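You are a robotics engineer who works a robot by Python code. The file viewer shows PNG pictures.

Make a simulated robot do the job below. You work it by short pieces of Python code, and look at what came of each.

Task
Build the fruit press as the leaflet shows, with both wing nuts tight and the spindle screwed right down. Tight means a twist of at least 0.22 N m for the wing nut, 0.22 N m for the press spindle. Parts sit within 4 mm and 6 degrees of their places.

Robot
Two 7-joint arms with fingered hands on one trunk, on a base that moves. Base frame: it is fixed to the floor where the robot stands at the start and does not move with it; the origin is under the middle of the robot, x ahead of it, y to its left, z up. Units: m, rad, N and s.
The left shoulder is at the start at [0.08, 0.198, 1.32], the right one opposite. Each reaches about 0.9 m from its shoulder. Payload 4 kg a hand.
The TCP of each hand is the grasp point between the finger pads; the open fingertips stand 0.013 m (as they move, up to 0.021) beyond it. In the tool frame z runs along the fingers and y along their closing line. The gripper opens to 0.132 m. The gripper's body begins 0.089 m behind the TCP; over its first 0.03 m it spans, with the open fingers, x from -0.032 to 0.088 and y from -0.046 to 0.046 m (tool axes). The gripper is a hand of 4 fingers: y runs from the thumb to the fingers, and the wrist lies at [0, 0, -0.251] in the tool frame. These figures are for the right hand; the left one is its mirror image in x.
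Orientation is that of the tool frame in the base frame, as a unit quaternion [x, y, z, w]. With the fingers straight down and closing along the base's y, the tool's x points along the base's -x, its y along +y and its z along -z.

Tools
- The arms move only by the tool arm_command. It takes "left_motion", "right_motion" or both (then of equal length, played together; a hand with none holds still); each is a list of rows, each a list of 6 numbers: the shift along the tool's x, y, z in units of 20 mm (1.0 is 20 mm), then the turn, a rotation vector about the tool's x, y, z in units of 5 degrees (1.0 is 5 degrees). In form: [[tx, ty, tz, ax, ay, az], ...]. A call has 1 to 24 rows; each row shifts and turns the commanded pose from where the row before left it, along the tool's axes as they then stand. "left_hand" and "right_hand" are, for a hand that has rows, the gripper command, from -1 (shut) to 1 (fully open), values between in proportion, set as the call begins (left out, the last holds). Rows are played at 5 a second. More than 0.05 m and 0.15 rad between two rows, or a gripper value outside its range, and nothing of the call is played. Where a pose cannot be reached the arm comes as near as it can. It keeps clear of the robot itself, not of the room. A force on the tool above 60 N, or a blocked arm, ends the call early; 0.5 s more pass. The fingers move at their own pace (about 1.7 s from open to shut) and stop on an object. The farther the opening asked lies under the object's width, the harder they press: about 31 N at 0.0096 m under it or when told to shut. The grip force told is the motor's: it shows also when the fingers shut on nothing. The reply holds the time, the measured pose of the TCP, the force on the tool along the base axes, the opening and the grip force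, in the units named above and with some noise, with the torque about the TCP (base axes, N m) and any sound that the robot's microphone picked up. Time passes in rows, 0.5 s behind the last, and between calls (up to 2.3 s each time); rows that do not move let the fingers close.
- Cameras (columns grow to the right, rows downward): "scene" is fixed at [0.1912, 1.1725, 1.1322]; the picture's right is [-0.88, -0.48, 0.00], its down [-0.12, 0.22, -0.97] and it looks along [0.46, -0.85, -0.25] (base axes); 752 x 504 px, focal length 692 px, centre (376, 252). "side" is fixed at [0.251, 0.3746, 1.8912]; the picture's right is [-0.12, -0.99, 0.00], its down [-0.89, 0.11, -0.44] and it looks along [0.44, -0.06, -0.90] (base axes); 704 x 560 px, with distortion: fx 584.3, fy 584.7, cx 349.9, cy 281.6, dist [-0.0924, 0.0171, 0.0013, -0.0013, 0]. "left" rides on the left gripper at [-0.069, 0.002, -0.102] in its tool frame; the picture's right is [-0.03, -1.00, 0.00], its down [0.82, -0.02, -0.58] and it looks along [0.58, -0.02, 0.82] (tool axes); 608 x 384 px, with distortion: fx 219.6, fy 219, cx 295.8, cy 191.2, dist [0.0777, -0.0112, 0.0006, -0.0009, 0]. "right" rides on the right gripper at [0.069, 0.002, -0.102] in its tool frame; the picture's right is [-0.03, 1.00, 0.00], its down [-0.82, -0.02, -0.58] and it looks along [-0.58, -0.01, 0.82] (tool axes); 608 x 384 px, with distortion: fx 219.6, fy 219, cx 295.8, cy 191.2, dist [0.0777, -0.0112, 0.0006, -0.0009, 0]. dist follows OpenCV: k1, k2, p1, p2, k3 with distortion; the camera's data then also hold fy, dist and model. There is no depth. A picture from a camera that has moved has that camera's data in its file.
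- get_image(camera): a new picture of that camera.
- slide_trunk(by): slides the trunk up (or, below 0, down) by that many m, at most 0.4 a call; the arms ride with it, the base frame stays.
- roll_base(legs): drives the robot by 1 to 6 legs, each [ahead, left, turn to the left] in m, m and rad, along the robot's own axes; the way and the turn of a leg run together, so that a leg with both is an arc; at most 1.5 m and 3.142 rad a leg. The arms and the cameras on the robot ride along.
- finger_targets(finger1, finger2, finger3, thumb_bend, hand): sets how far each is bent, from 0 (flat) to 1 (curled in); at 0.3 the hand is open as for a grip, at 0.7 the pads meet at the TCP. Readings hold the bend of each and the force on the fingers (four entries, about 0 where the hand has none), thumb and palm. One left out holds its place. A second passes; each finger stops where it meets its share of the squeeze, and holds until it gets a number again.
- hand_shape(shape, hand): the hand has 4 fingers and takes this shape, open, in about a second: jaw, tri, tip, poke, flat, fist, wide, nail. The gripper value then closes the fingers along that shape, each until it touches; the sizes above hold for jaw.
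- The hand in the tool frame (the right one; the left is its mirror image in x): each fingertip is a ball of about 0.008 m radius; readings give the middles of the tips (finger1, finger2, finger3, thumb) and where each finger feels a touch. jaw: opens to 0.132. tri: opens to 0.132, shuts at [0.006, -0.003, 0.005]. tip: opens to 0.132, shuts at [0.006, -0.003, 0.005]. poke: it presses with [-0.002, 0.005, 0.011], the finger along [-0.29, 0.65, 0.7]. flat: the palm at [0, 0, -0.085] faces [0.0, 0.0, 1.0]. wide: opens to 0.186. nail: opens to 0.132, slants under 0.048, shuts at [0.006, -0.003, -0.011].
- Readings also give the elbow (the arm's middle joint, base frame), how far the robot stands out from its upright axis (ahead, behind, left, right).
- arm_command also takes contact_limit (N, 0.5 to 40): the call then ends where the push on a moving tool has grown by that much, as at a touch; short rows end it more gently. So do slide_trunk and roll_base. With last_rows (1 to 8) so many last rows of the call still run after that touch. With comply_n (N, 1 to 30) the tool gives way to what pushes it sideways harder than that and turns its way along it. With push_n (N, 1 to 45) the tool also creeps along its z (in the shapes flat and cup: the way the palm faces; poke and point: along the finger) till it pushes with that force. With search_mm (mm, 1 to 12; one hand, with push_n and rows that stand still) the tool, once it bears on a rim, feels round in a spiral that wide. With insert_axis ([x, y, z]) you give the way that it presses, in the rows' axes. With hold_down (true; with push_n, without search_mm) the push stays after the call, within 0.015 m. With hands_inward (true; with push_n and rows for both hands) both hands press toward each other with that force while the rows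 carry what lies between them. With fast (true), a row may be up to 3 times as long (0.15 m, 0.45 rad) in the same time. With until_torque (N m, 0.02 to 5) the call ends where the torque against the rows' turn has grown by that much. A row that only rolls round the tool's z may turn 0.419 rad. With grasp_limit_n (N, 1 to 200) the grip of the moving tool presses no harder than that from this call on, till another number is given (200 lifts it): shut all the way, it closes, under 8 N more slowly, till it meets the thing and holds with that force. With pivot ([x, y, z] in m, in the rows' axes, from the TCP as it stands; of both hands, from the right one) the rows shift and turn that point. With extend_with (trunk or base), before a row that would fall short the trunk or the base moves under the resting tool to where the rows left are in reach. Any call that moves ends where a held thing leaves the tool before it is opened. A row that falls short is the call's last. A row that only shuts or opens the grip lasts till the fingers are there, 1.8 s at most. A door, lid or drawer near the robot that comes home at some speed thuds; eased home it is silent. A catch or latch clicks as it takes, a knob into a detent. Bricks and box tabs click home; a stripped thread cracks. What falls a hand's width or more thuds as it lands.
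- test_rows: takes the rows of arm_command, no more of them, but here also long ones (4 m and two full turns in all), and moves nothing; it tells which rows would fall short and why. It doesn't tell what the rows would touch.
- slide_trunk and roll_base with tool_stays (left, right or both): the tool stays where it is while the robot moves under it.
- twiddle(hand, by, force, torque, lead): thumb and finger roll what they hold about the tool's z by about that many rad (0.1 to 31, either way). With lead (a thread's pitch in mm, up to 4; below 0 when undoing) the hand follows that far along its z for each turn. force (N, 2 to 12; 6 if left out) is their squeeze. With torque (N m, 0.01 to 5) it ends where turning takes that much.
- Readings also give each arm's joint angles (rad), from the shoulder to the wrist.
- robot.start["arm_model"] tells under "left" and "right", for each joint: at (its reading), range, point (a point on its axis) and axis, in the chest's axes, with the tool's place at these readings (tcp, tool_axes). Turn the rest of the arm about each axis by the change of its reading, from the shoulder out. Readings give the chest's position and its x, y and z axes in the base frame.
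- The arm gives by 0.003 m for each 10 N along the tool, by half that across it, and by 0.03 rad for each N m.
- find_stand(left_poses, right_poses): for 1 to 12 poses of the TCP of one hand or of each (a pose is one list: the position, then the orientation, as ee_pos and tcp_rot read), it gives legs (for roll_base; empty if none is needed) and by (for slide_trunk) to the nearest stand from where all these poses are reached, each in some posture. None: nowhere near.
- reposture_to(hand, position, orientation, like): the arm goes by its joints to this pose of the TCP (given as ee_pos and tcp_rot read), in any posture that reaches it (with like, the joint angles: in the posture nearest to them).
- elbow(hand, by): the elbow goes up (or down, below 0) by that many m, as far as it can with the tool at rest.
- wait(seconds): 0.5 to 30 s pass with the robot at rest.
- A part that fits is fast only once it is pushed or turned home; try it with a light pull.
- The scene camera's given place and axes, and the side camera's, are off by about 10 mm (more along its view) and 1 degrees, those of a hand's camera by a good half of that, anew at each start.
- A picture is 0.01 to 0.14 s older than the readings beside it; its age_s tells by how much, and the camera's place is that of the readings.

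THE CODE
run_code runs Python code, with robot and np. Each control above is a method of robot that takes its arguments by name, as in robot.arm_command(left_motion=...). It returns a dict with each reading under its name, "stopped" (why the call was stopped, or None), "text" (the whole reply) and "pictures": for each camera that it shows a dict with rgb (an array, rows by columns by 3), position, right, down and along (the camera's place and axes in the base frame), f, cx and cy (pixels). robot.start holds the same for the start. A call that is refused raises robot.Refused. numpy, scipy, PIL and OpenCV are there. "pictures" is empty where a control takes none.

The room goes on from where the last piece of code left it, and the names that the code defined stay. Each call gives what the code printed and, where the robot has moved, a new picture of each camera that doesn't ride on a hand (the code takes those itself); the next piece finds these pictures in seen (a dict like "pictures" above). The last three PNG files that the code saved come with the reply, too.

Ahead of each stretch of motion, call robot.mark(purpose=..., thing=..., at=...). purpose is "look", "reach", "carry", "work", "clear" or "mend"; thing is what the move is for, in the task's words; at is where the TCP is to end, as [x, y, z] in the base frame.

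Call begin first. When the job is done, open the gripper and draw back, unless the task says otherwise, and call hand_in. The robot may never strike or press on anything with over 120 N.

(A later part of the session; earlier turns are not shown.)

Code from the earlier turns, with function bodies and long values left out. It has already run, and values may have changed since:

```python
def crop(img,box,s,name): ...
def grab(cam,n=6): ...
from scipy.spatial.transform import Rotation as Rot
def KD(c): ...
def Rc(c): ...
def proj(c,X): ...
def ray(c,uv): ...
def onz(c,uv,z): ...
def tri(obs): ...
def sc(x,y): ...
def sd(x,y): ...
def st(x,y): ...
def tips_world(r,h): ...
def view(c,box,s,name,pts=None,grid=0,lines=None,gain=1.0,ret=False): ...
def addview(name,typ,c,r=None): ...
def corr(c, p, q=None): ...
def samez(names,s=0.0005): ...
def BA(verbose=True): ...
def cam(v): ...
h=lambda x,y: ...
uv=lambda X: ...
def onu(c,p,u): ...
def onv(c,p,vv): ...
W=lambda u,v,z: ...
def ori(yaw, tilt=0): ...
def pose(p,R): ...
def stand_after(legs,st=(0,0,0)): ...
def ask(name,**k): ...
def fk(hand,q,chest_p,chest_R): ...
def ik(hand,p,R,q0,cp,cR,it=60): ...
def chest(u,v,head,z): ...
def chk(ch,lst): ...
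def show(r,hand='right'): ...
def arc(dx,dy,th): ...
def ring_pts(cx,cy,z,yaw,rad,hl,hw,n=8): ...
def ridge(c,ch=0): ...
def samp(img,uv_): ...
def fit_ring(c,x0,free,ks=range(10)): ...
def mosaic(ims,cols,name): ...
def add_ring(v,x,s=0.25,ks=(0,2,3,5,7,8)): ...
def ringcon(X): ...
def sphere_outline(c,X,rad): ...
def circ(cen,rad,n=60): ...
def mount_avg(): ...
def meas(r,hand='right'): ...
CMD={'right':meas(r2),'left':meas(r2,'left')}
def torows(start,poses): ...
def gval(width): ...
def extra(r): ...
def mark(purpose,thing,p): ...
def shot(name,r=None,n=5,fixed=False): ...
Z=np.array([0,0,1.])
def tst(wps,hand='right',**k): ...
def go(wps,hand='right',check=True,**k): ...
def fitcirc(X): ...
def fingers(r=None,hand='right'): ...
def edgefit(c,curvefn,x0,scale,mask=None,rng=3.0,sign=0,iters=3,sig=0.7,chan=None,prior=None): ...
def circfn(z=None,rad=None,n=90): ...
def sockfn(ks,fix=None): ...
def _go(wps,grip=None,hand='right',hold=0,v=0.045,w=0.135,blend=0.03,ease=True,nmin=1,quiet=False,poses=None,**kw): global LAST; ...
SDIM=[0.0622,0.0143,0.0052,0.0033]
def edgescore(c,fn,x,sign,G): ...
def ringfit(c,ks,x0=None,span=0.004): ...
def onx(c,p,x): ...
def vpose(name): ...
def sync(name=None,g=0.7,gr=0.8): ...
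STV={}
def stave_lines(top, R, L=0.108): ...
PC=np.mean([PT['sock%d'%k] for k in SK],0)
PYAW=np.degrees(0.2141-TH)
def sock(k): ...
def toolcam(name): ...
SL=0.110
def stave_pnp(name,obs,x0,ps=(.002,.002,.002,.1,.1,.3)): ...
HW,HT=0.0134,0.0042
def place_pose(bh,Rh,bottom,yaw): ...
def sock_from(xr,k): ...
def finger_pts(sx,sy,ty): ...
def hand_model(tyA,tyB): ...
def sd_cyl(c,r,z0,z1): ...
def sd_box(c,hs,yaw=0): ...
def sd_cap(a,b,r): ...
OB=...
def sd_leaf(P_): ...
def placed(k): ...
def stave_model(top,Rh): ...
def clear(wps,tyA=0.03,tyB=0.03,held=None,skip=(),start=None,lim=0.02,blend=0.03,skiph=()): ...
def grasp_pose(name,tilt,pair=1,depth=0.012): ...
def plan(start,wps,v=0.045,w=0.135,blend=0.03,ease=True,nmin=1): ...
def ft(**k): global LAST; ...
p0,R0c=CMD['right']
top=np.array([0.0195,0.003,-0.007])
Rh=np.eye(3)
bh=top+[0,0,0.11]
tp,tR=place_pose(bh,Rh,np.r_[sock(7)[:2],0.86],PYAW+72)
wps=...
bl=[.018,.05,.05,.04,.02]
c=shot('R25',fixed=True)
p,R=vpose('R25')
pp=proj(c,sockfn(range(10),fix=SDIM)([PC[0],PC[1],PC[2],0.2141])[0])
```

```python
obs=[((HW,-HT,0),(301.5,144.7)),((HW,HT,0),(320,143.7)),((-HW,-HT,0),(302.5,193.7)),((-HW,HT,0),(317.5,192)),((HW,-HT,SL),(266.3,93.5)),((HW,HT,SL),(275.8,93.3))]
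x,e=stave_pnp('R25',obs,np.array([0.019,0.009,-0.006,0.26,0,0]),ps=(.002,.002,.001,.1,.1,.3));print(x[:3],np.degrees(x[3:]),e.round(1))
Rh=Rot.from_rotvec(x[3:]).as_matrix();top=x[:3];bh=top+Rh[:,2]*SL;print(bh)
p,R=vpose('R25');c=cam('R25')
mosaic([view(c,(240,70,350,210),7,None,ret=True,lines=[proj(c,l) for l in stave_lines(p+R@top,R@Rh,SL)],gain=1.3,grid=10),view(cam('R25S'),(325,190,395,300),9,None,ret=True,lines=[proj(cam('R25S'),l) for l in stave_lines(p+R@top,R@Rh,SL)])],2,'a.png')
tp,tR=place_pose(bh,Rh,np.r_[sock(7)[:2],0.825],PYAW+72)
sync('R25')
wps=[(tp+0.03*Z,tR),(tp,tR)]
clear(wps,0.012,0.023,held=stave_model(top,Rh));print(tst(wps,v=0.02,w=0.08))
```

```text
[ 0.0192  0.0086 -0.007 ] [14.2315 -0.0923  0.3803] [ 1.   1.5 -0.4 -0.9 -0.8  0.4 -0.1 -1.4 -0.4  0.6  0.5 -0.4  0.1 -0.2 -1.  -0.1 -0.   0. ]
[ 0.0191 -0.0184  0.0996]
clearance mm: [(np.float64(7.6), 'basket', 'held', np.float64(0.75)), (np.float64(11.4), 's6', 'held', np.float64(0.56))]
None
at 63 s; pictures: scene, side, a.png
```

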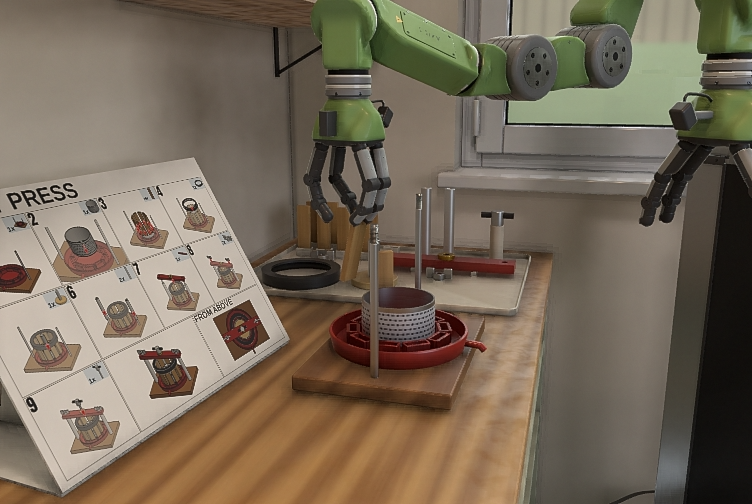

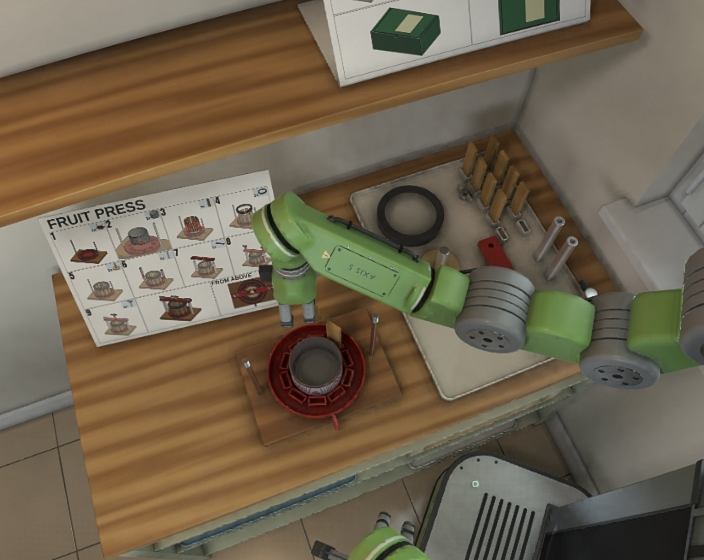

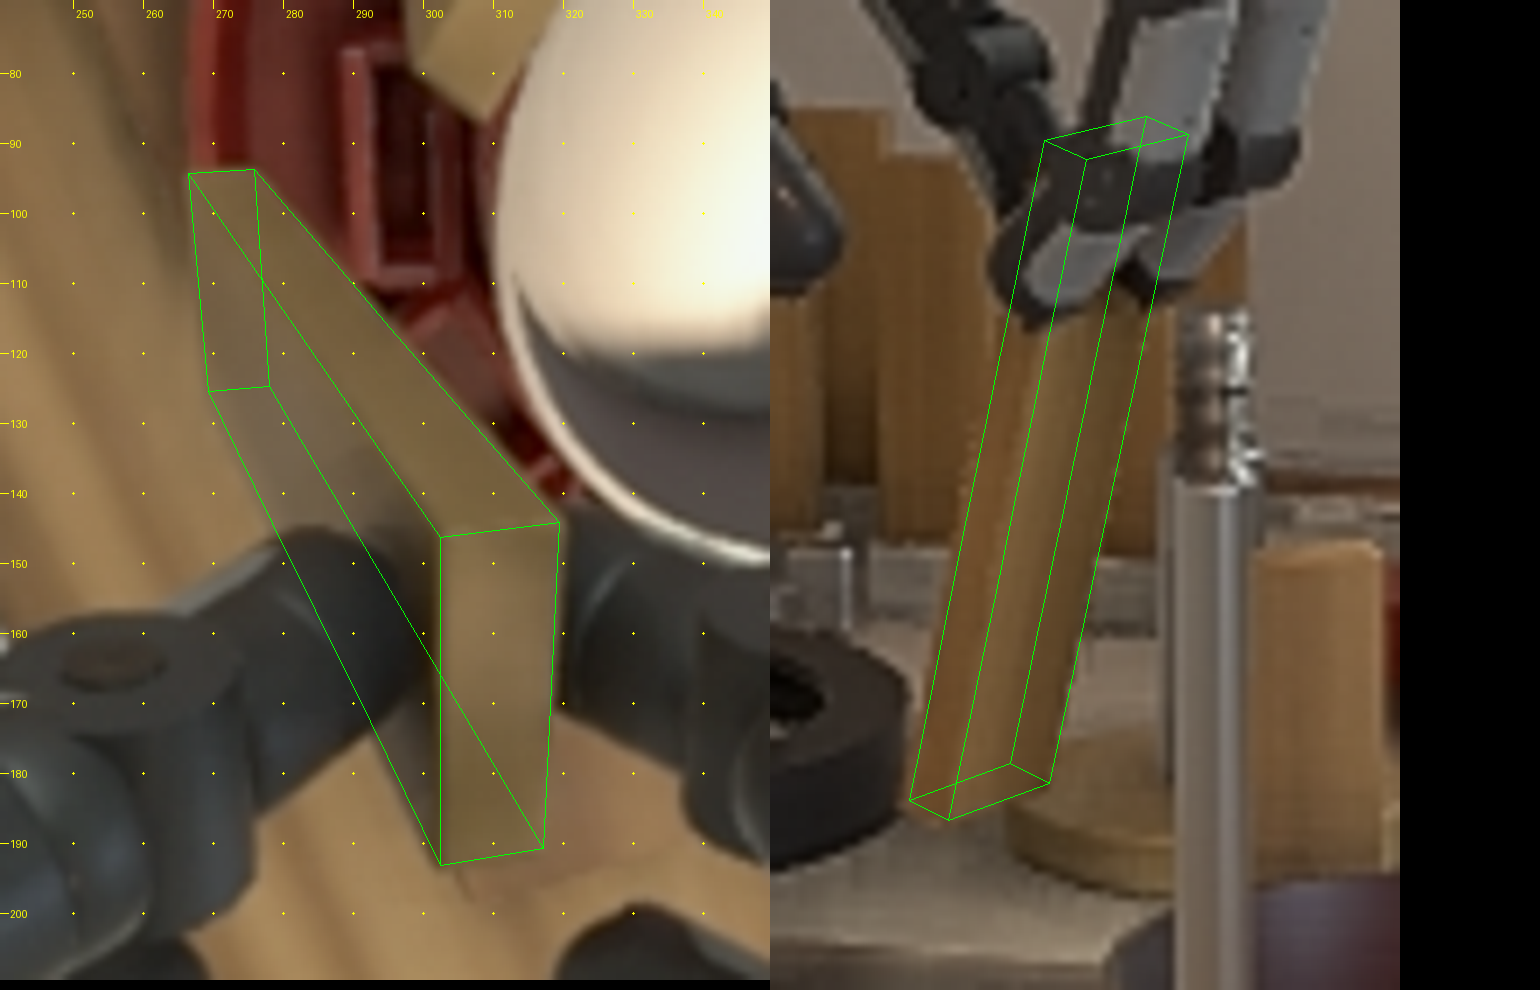

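```python
r=go(wps,v=0.02,w=0.09);fingers()
c=shot('R26',fixed=True)
p,R=vpose('R26')
pp=proj(c,sockfn(range(10),fix=SDIM)([PC[0],PC[1],PC[2],0.2141])[0])
mosaic([view(c,(230,40,350,210),6.5,None,ret=True,lines=[proj(c,l) for l in stave_lines(p+R@top,R@Rh,SL)]+[[q,q+.2] for q in pp],gain=1.3,grid=10),view(cam('R26S'),(325,210,395,330),9,None,ret=True,lines=[proj(cam('R26S'),l) for l in stave_lines(p+R@top,R@Rh,SL)])],2,'a.png')
view(c,(150,0,500,200),4,'b.png',gain=1.3,grid=20)
```

```text
t 65.2 stop None uvz [0.7437 0.2288 0.9262] F [0.0, 0.7, 0.0] T [0.0, 0.01, -0.01] w 0.0052 g 6.6 q [0.045, 0.539, 0.639, 0.581, 2.478, 2.379, 0.255]
  err mm [ 0.2 -2.   0.2] deg [0.02 0.17 0.21] {"right joints allow a turn about the tool's z of": [2.793, -3.316]}
  bend [0.64, 0.61, 0.61, 0.71] forces [6.3, 0.1, 0.0, 0.1, 6.4, 0.0] tips [[0.0178, 0.0158, 0.0094], [-0.0186, 0.0225, 0.0044], [-0.018, -0.0227, 0.0057], [0.0193, -0.0035, 0.0043]] touch [[0.019, 0.0098, 0.0066], None, None, [0.02, 0.0019, 0.0046]]
at 65 s; pictures: scene, side, a.png, b.png
```

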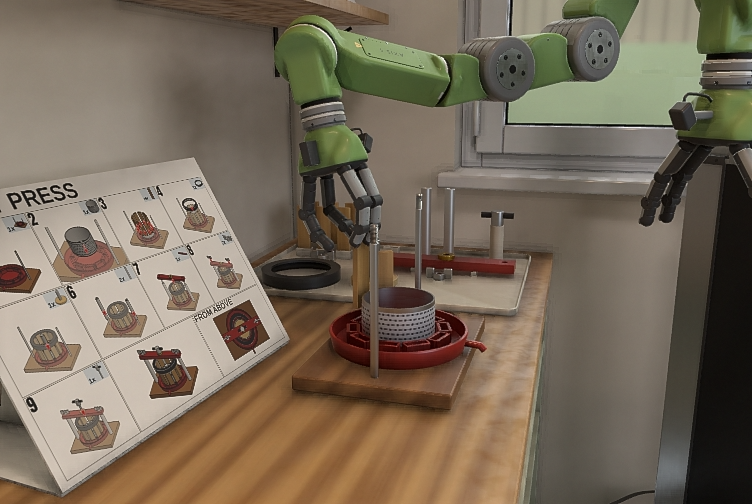

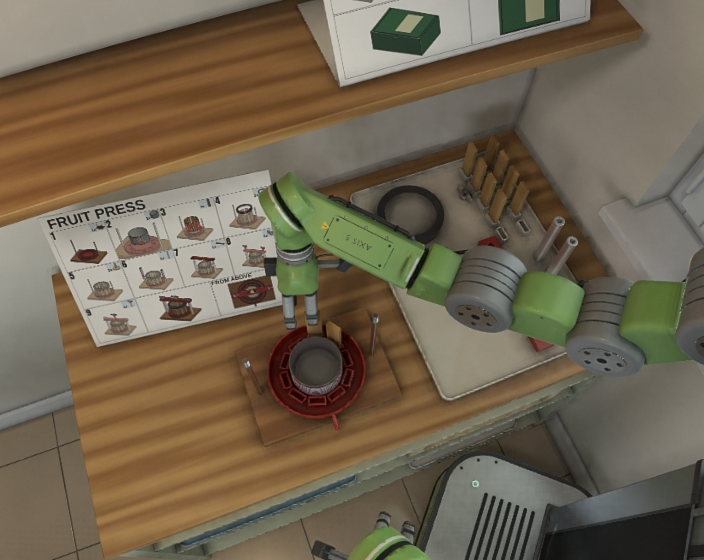

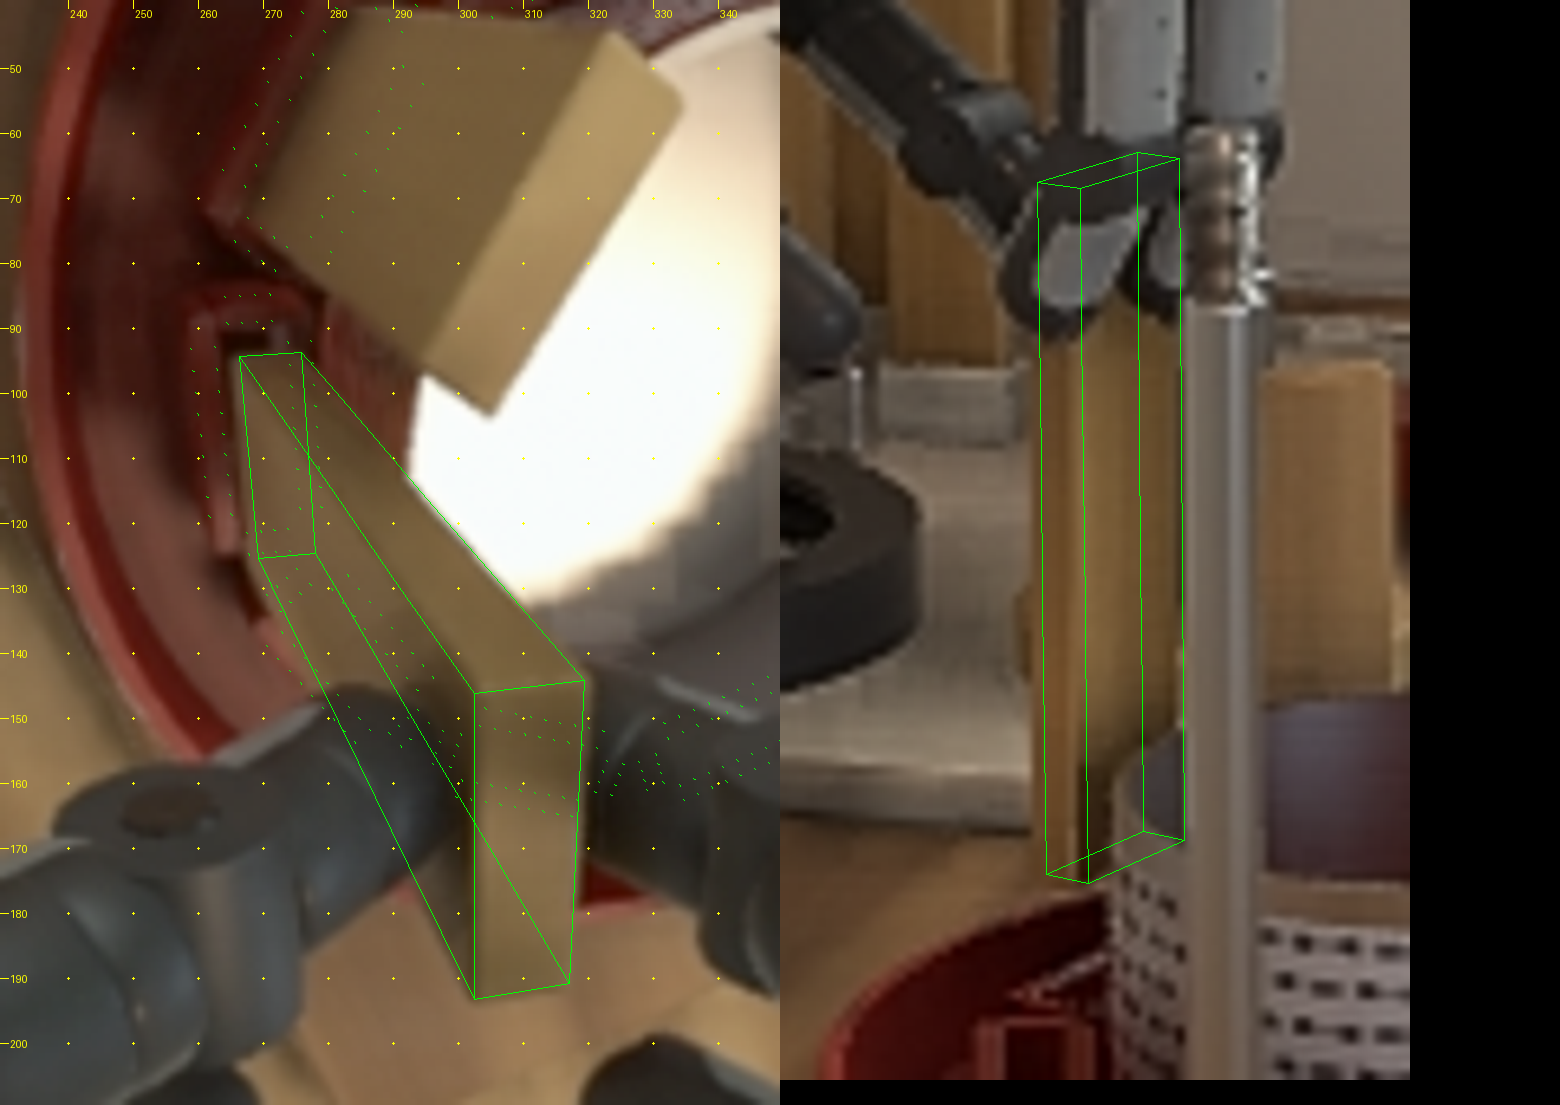

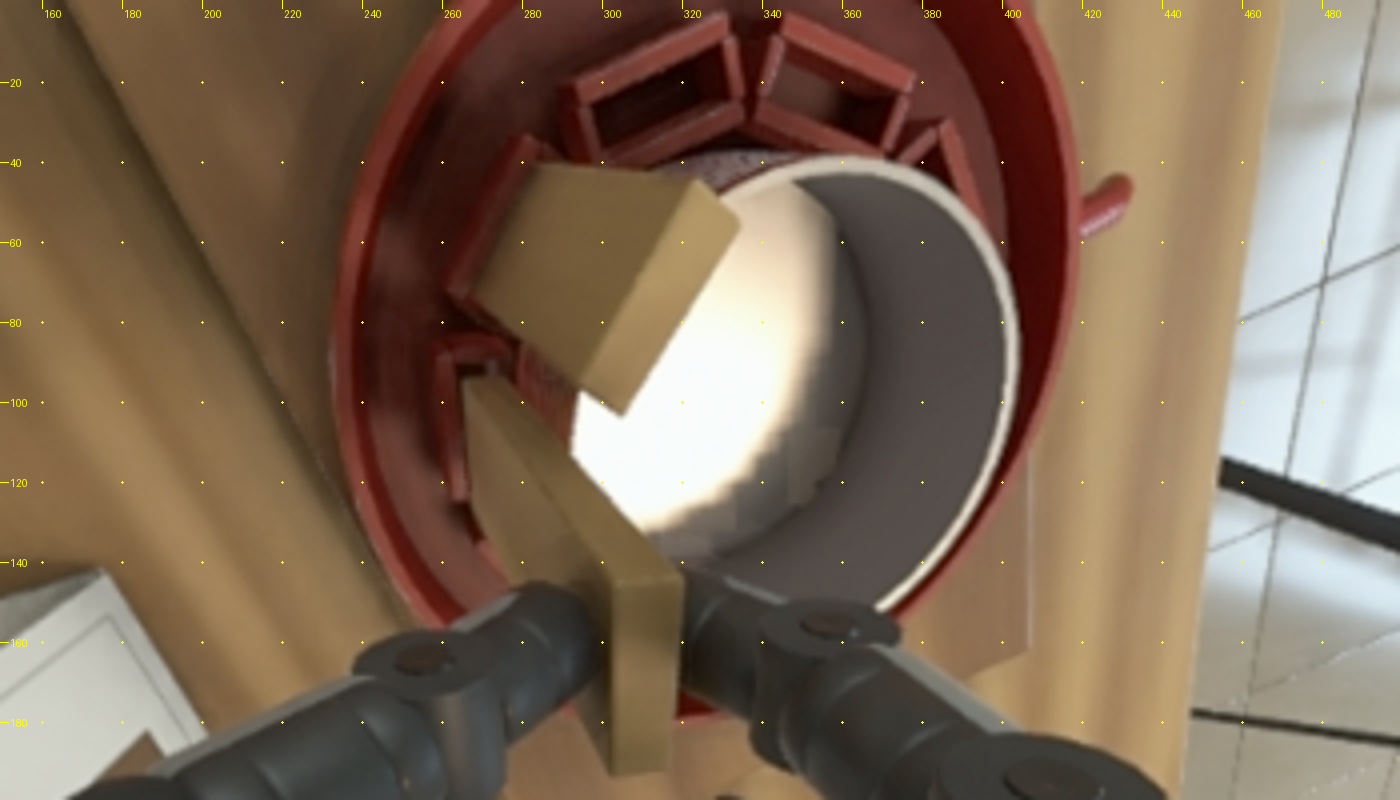

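```python
c=cam('R26')
xr,e,m=ringfit(c,(4,5,7),x0=[PC[0],PC[1],PC[2],0.2141],span=0.002);print(uv(xr[:3]),xr[3],m,len(e))
p,R=vpose('R26');b=p+R@(bh+[0,-0.0006,0]);d=sock_from(xr,7)-b;print('offset',uv(d)*1000,uv(sock(7)-b)*1000)
assert np.linalg.norm(d[:2])<0.003
p0,R0c=CMD['right'];p1=p0+np.r_[d[:2],0]
r=go([(p1-0.006*Z,R0c),(p1-0.042*Z,R0c)],v=0.005,ease=False,blend=0.002,contact_limit=3);fingers()
c=shot('R27',fixed=True)
p,R=vpose('R27');print('bottom',uv(p+R@bh))
mosaic([view(c,(230,40,350,210),6.5,None,ret=True,lines=[proj(c,l) for l in stave_lines(p+R@top,R@Rh,SL)],gain=1.3,grid=10),view(cam('R27S'),(325,210,395,330),9,None,ret=True)],2,'a.png')
```

```text
[0.6723 0.2353 0.8064] 0.21880986705528685 0.40299186491684125 128
offset [ -0.3328   2.1734 -19.0666] [ -0.5269   1.1711 -19.197 ]
t 67.7 stop stopped in row 9 (right hand): the force on the tool changed by as much as was asked; the commanded pose now lies on the row's line, as far along as the tool got uvz [0.7446 0.2318 0.8899] F [-1.2, 1.1, -0.1] T [-0.01, 0.01, 0.03] w 0.0005 g 3.7 q [0.044, 0.562, 0.522, 0.6, 2.562, 2.25, 0.328]
  err mm [ 1.4 -1.2 -0. ] deg [0.03 0.16 0.29] {"right joints allow a turn about the tool's z of": [2.793, -3.316]}
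  bend [0.65, 0.61, 0.61, 0.72] forces [3.8, 0.0, 0.1, 0.0, 3.6, 0.0] tips [[0.0174, 0.0135, 0.0083], [-0.0186, 0.0225, 0.0044], [-0.018, -0.0227, 0.0057], [0.0182, -0.0018, 0.0023]] touch [[0.0178, 0.0106, 0.0072], None, None, [0.0188, 0.0015, 0.0042]]
bottom [0.7309 0.2158 0.7888]
at 68 s; pictures: scene, side, a.png
```

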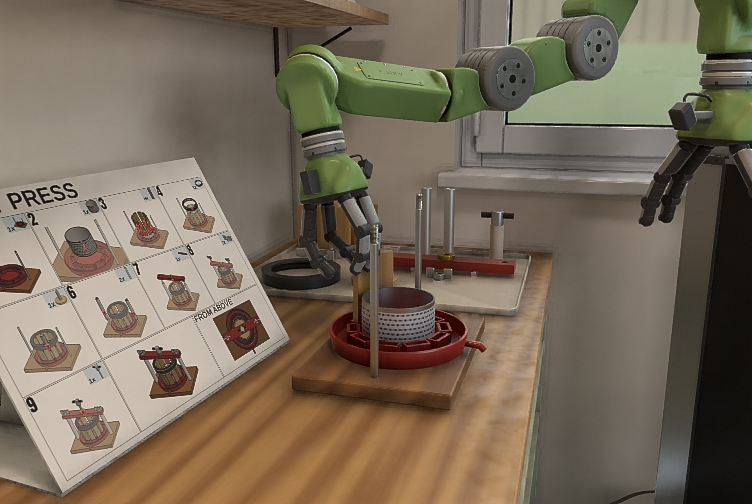

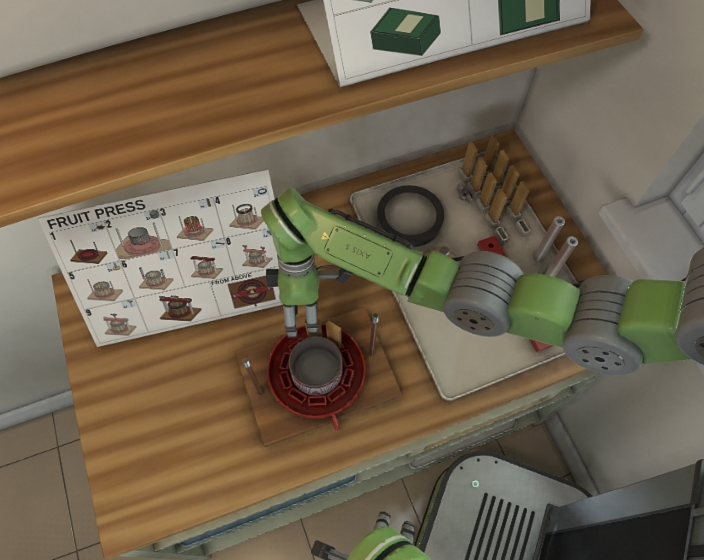

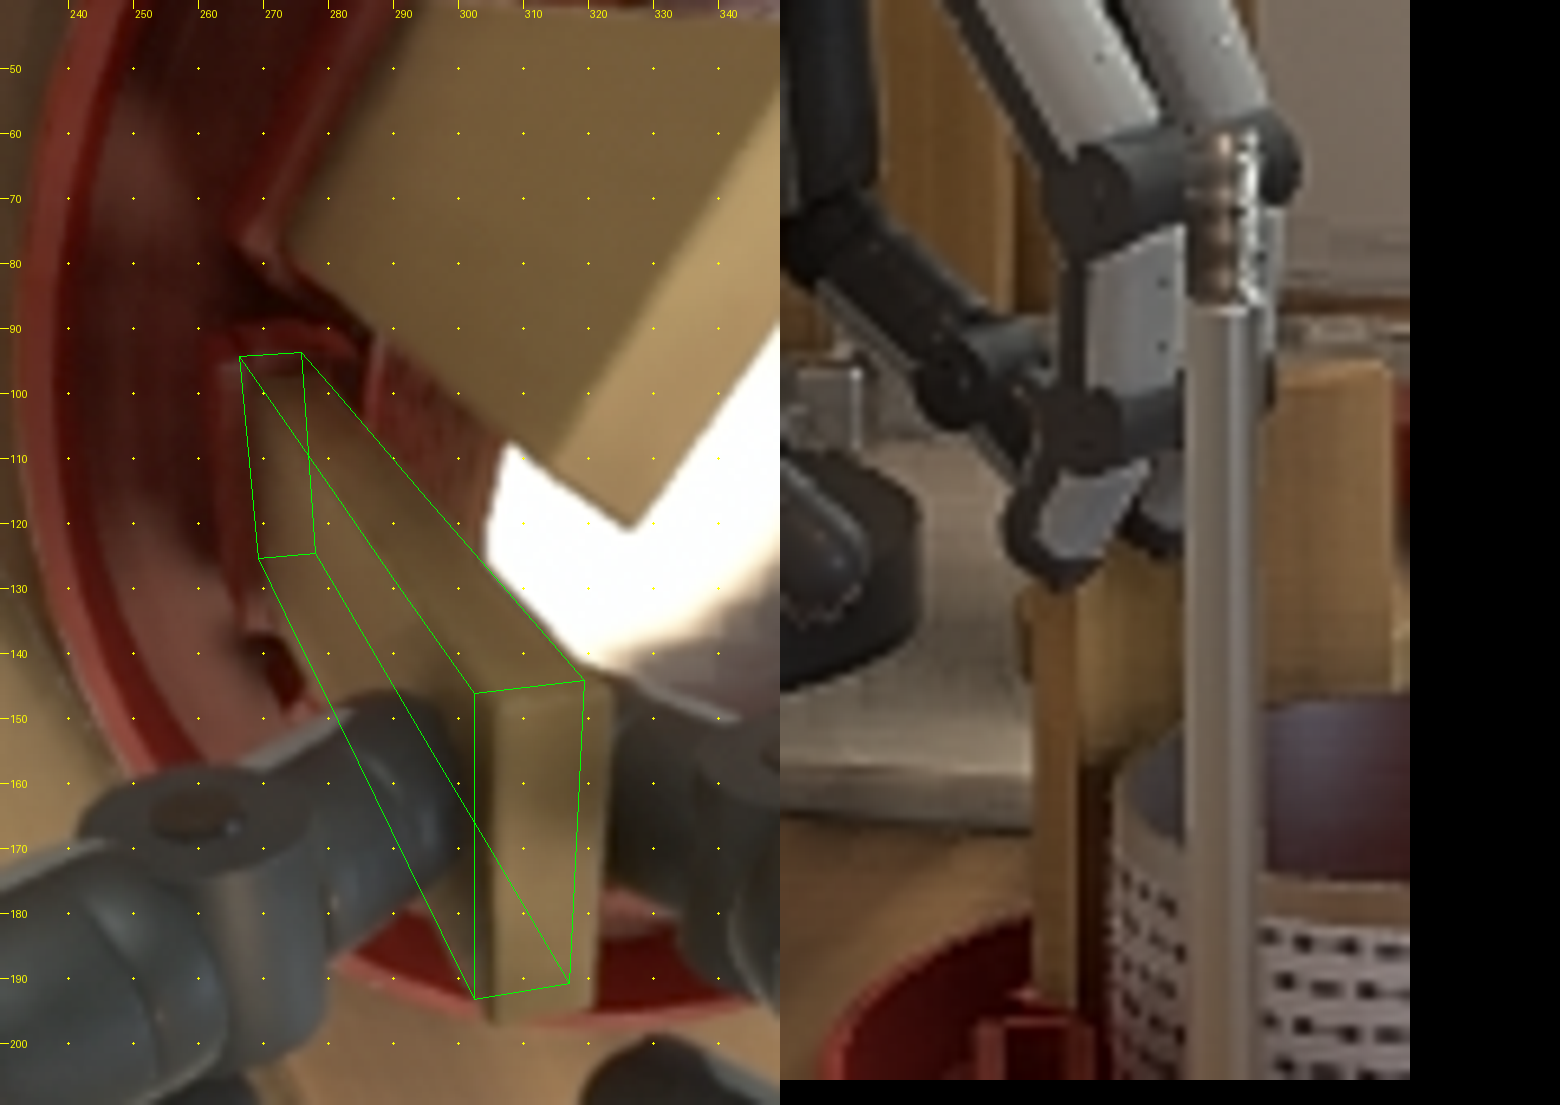

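```python
def grasp_pose(name,tilt,pair=1,depth=0.012,yaw=0.4):
    R=ori(yaw,tilt);return STV[name]-depth*Z-R@np.array([pair*0.018,0,0.004]),R
for n in STV: STV[n]=STV[n]+W(-0.0005,0.001,0)
sync('R27',0.5,0.7)
p0,R0c=CMD['right'];placed(7)
gp,gR=grasp_pose('B4',0,1,yaw=180.4)
wps=[(p0+0.04*Z,R0c),(W(0.76,0.16,0.96),ori(90)),(W(0.785,0.0,0.955),ori(125)),(W(0.825,-0.2,0.92),ori(168)),(gp+0.036*Z,gR),(gp,gR)]
bl=[.018,.04,.05,.05,.018]
clear(wps,0.025,0.025,blend=bl);print(tst(wps,blend=bl))
```

```text
clearance mm: [(np.float64(3.8), 'A4', 'fingerA-1', np.float64(1.0)), (np.float64(7.3), 's7', 'fingerA+1', np.float64(0.0)), (np.float64(11.8), 'B4', 'fingerA+1', np.float64(0.98))]
None
at 68 s; pictures: scene, side
```

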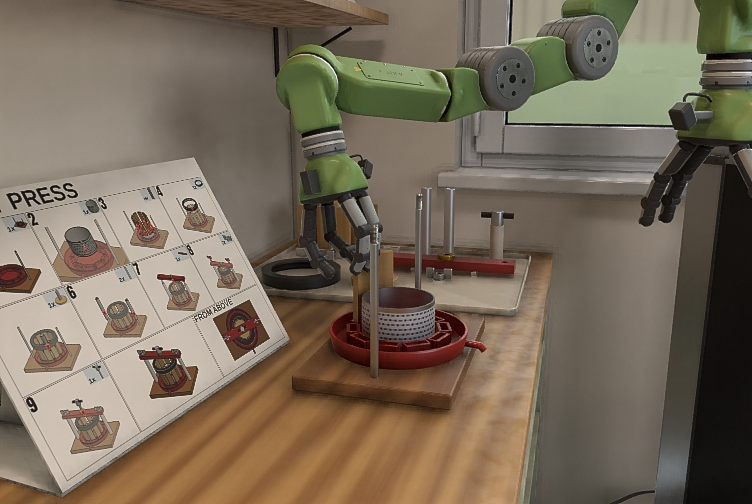

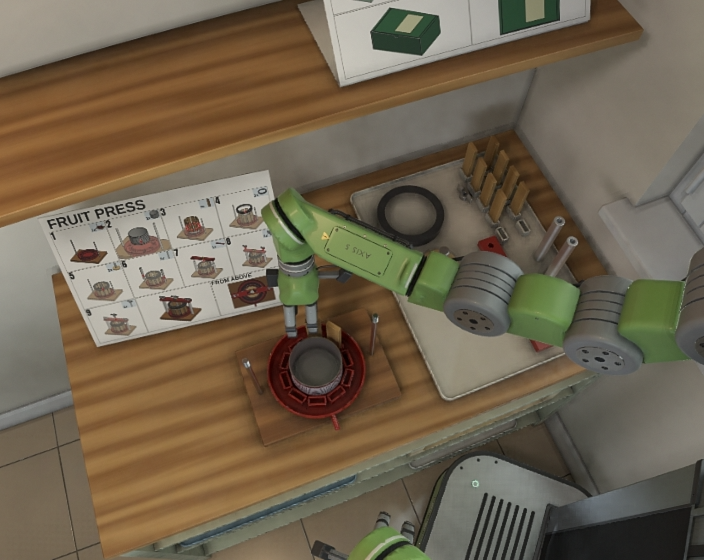

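```python
mark('clear','stave',p0+0.04*Z)
r=go([],hold=1,grip=gval(0.030),quiet=True);fingers()
mark('reach','stave',gp)
r=go(wps,blend=bl)
c=shot('R28')
ims=[view(c,(230,60,370,230),5,None,ret=True,grid=20,lines=[proj(c,l) for l in stave_lines(STV['B4'],ori(0.4))],gain=1.3)]
view(cam('R28'),(0,0,608,384),2,'b.png')
mosaic(ims,1,'a.png')
```

```text
bend [0.65, 0.61, 0.6, 0.73] forces [0.2, 0.1, 0.1, 0.0, 0.2, 0.0] tips [[0.0183, 0.0149, 0.0077], [-0.0186, 0.0225, 0.0044], [-0.0179, -0.0236, 0.0048], [0.0193, -0.0033, 0.0029]] touch None
t 74.0 stop None uvz [ 0.8538 -0.3104  0.8694] F [0.0, 0.3, 0.1] T [0.01, -0.01, -0.01] w 0.0306 g 0.1 q [1.093, -0.066, 1.243, 0.511, 2.438, 2.072, -2.543]
  err mm [ 0.5 -0.6  2.4] deg [-0.25 -0.2  -0.25] {"right joints allow a turn about the tool's z of": [5.76, -0.524]}
at 74 s; pictures: scene, side, b.png, a.png
```

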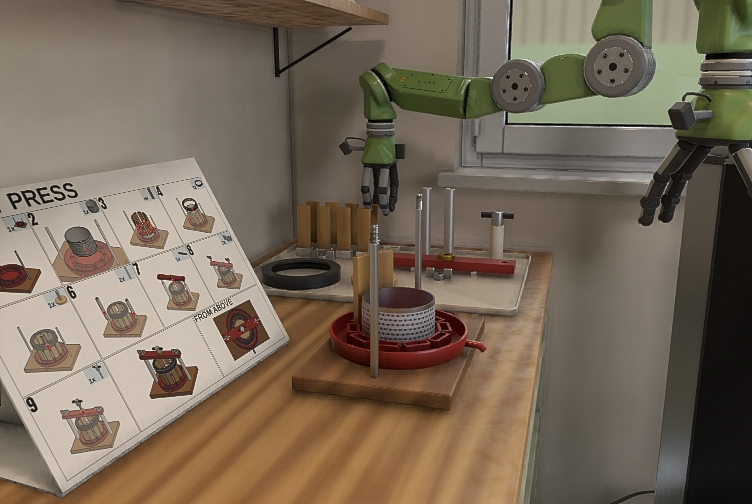

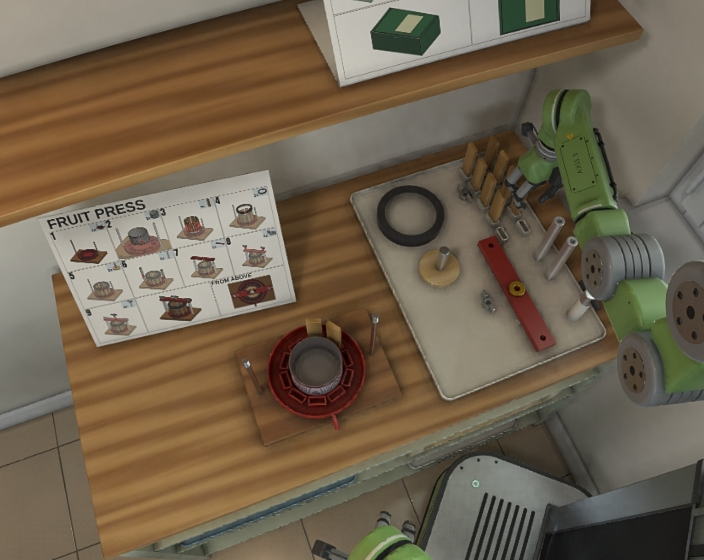

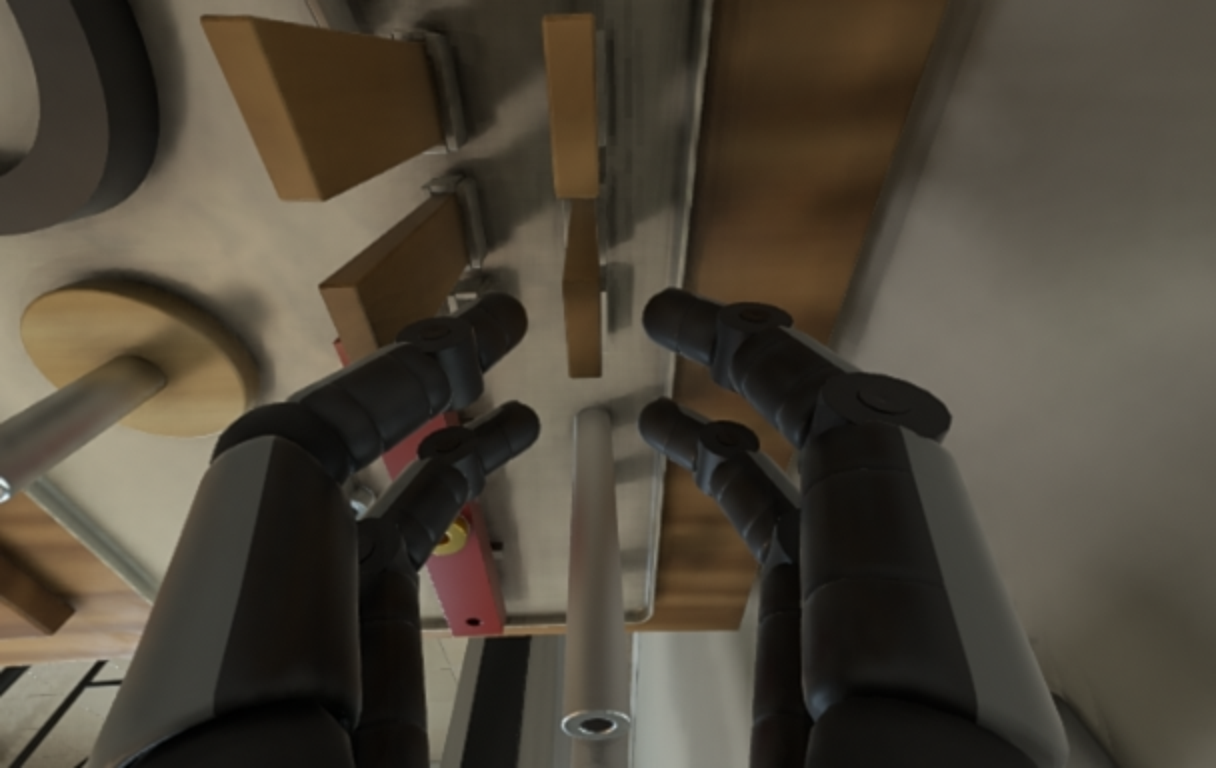

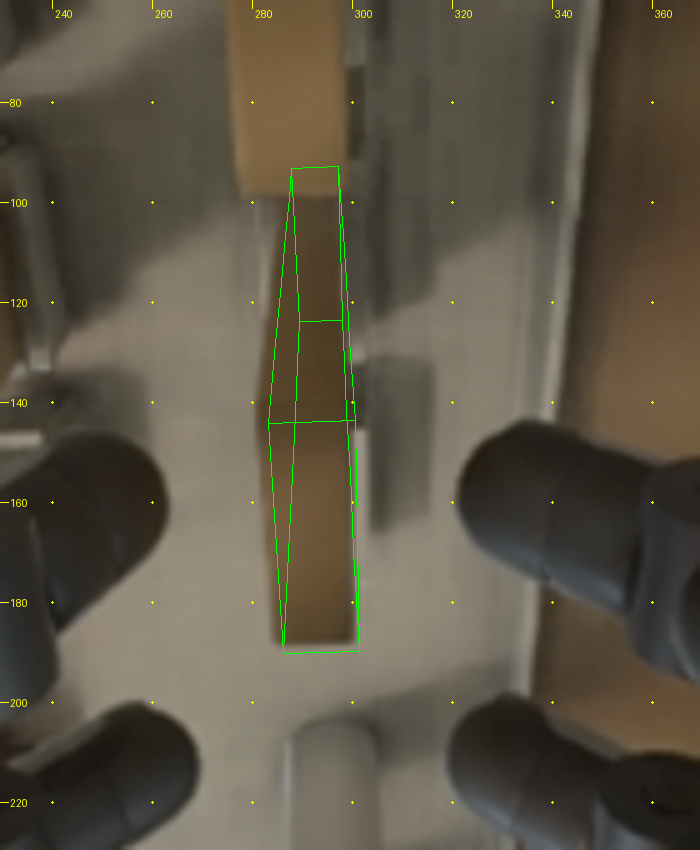

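```python
r=go([],hold=1,grip=-1,grasp_limit_n=24);fingers()
c=shot('R29',fixed=True)
def placed_lines(c,ks): return [proj(c,l) for k in ks for l in stave_lines(np.r_[sock(k)[:2],0.898],ori(PYAW+36*k),0.092)]
mosaic([view(c,(230,60,370,230),5,None,ret=True,grid=20,lines=[proj(c,l) for l in stave_lines(STV['B4'],ori(0.4))],gain=1.3),
 view(cam('R29S'),(335,235,445,350),7,None,ret=True,lines=placed_lines(cam('R29S'),(6,7))),view(cam('R29D'),(285,305,365,365),8,None,ret=True,lines=placed_lines(cam('R29D'),(6,7)))],2,'a.png')
```

```text
t 75.5 stop None uvz [ 0.8541 -0.3107  0.8691] F [0.5, 0.3, 0.9] T [-0.02, 0.0, 0.02] w 0.0028 g 24.0 q [1.093, -0.065, 1.241, 0.51, 2.438, 2.072, -2.543]
  err mm [ 0.8 -0.9  2.1] deg [-0.24 -0.09 -0.25] {'right_mean force': [0.14, -0.09, 0.04], "right joints allow a turn about the tool's z of": [5.76, -0.524]}
  bend [0.68, 0.71, 0.71, 0.68] forces [4.5, 0.0, 0.0, 0.0, 4.5, 0.1] tips [[0.0183, 0.0103, 0.005], [-0.0184, 0.0055, 0.0055], [-0.0177, -0.0062, 0.005], [0.0183, -0.0112, 0.0048]] touch [[0.0172, 0.0039, 0.0054], None, None, [0.018, -0.0053, 0.0048]]
at 76 s; pictures: scene, side, a.png
```

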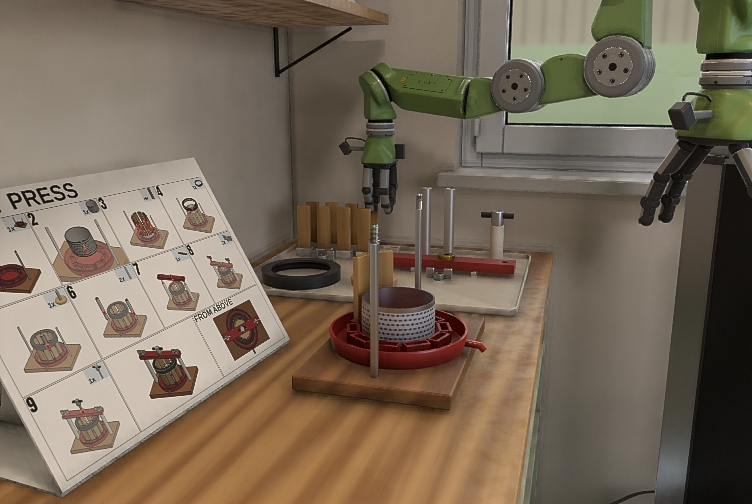

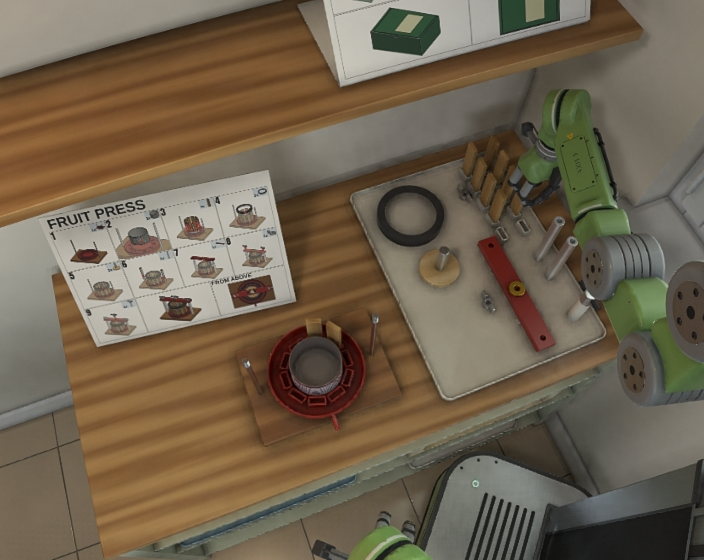

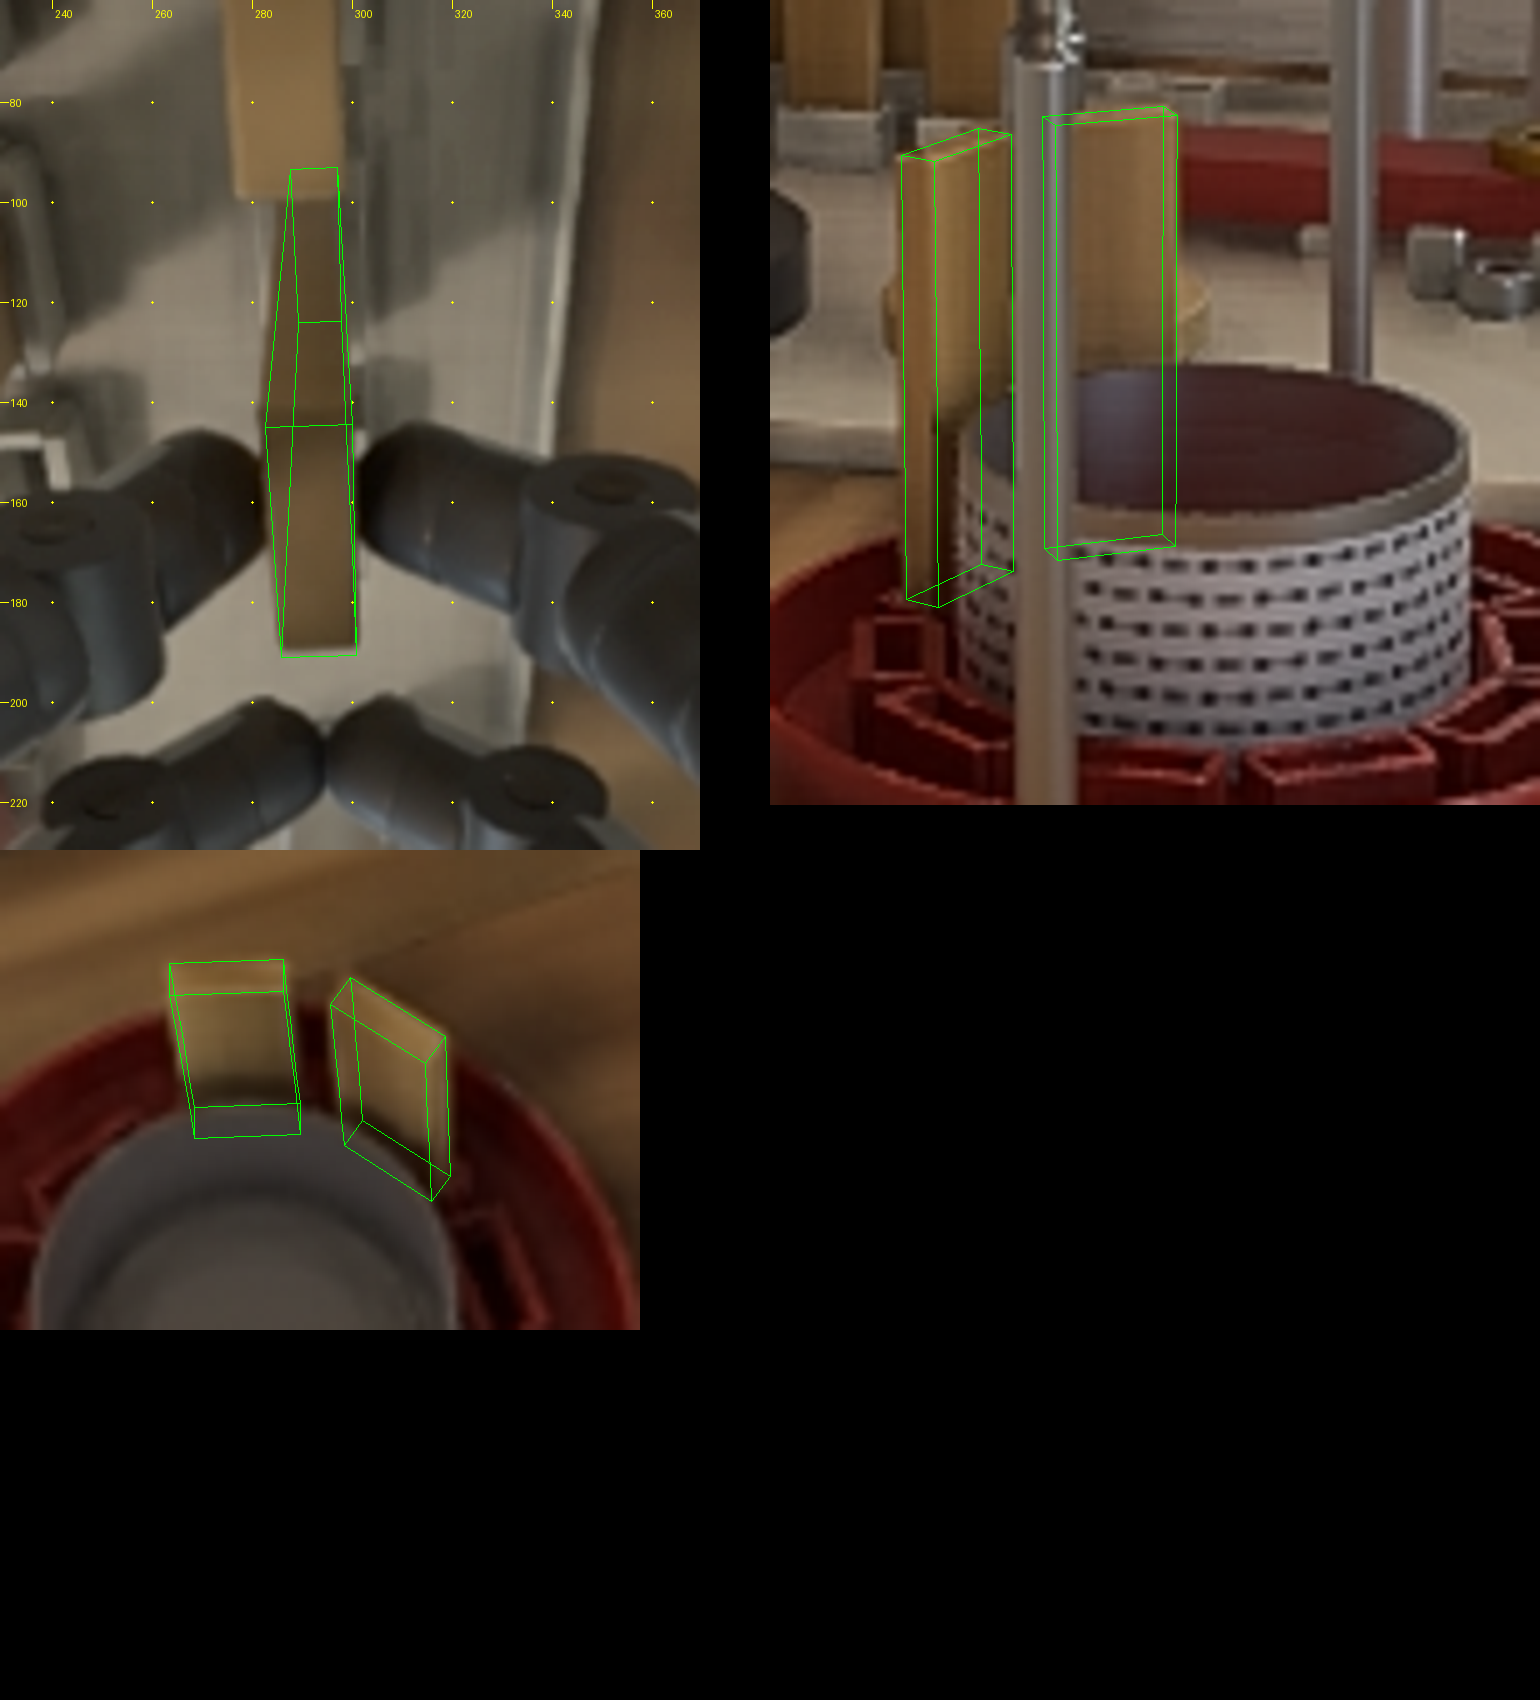

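```python
def inhand(name,vname,dz=0):
    p,R=vpose(vname);Rs=ori(0.4)
    if (R.T@Rs)[1,1]<0: Rs=ori(180.4)
    return R.T@(STV[name]-p),R.T@Rs
top,Rh=inhand('B4','R29');print(top,np.degrees(Rot.from_matrix(Rh).as_rotvec()))
top[1]=-0.0005;bh=top+Rh[:,2]*SL
sync('R29',0.6,0.7);p0,R0c=CMD['right'];OB.pop('B4')
tp,tR=place_pose(bh,Rh,np.r_[sock(3)[:2],0.83],PYAW+108)
A=[(p0+0.04*Z,R0c),(W(0.81,-0.19,0.935),ori(170)),(W(0.73,-0.01,0.975),ori(145)),(W(0.60,0.09,0.975),ori(120)),(tp+W(-0.012,0,0.04),tR),(tp,tR)]
B=[(p0+0.04*Z,R0c),(W(0.81,-0.19,0.935),ori(170)),(W(0.76,0.0,1.01),ori(145)),(W(0.73,0.17,1.025),ori(125)),(np.r_[tp[:2],1.02],tR),(tp,tR)]
for w_ in (A,B):
    bl=[.018,.05,.05,.04,.02];clear(w_,0.011,0.006,held=stave_model(top,Rh),blend=bl,skiph=('hB4','table'));print(tst(w_,blend=bl),len(plan(CMD['right'],w_,blend=bl)))
```

```text
[ 0.0188 -0.0001 -0.005 ] [ 0.2175 -0.083  -0.2287]
clearance mm: [(np.float64(-6.9), 'A4', 'held', np.float64(0.14)), (np.float64(6.5), 'stem', 'held', np.float64(0.39)), (np.float64(7.6), 'basket', 'held', np.float64(1.0)), (np.float64(13.2), 'hB5', 'held', np.float64(0.0)), (np.float64(13.6), 'hB3', 'held', np.float64(0.0)), (np.float64(18.1), 'B3', 'held', np.float64(0.0))]
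None 19
clearance mm: [(np.float64(-6.8), 'A4', 'held', np.float64(0.13)), (np.float64(7.6), 'basket', 'held', np.float64(0.99)), (np.float64(13.2), 'hB5', 'held', np.float64(0.0)), (np.float64(13.6), 'hB3', 'held', np.float64(0.0)), (np.float64(18.1), 'B3', 'held', np.float64(0.0)), (np.float64(18.5), 'stem', 'held', np.float64(0.34))]
None 21
at 76 s; pictures: scene, side
```

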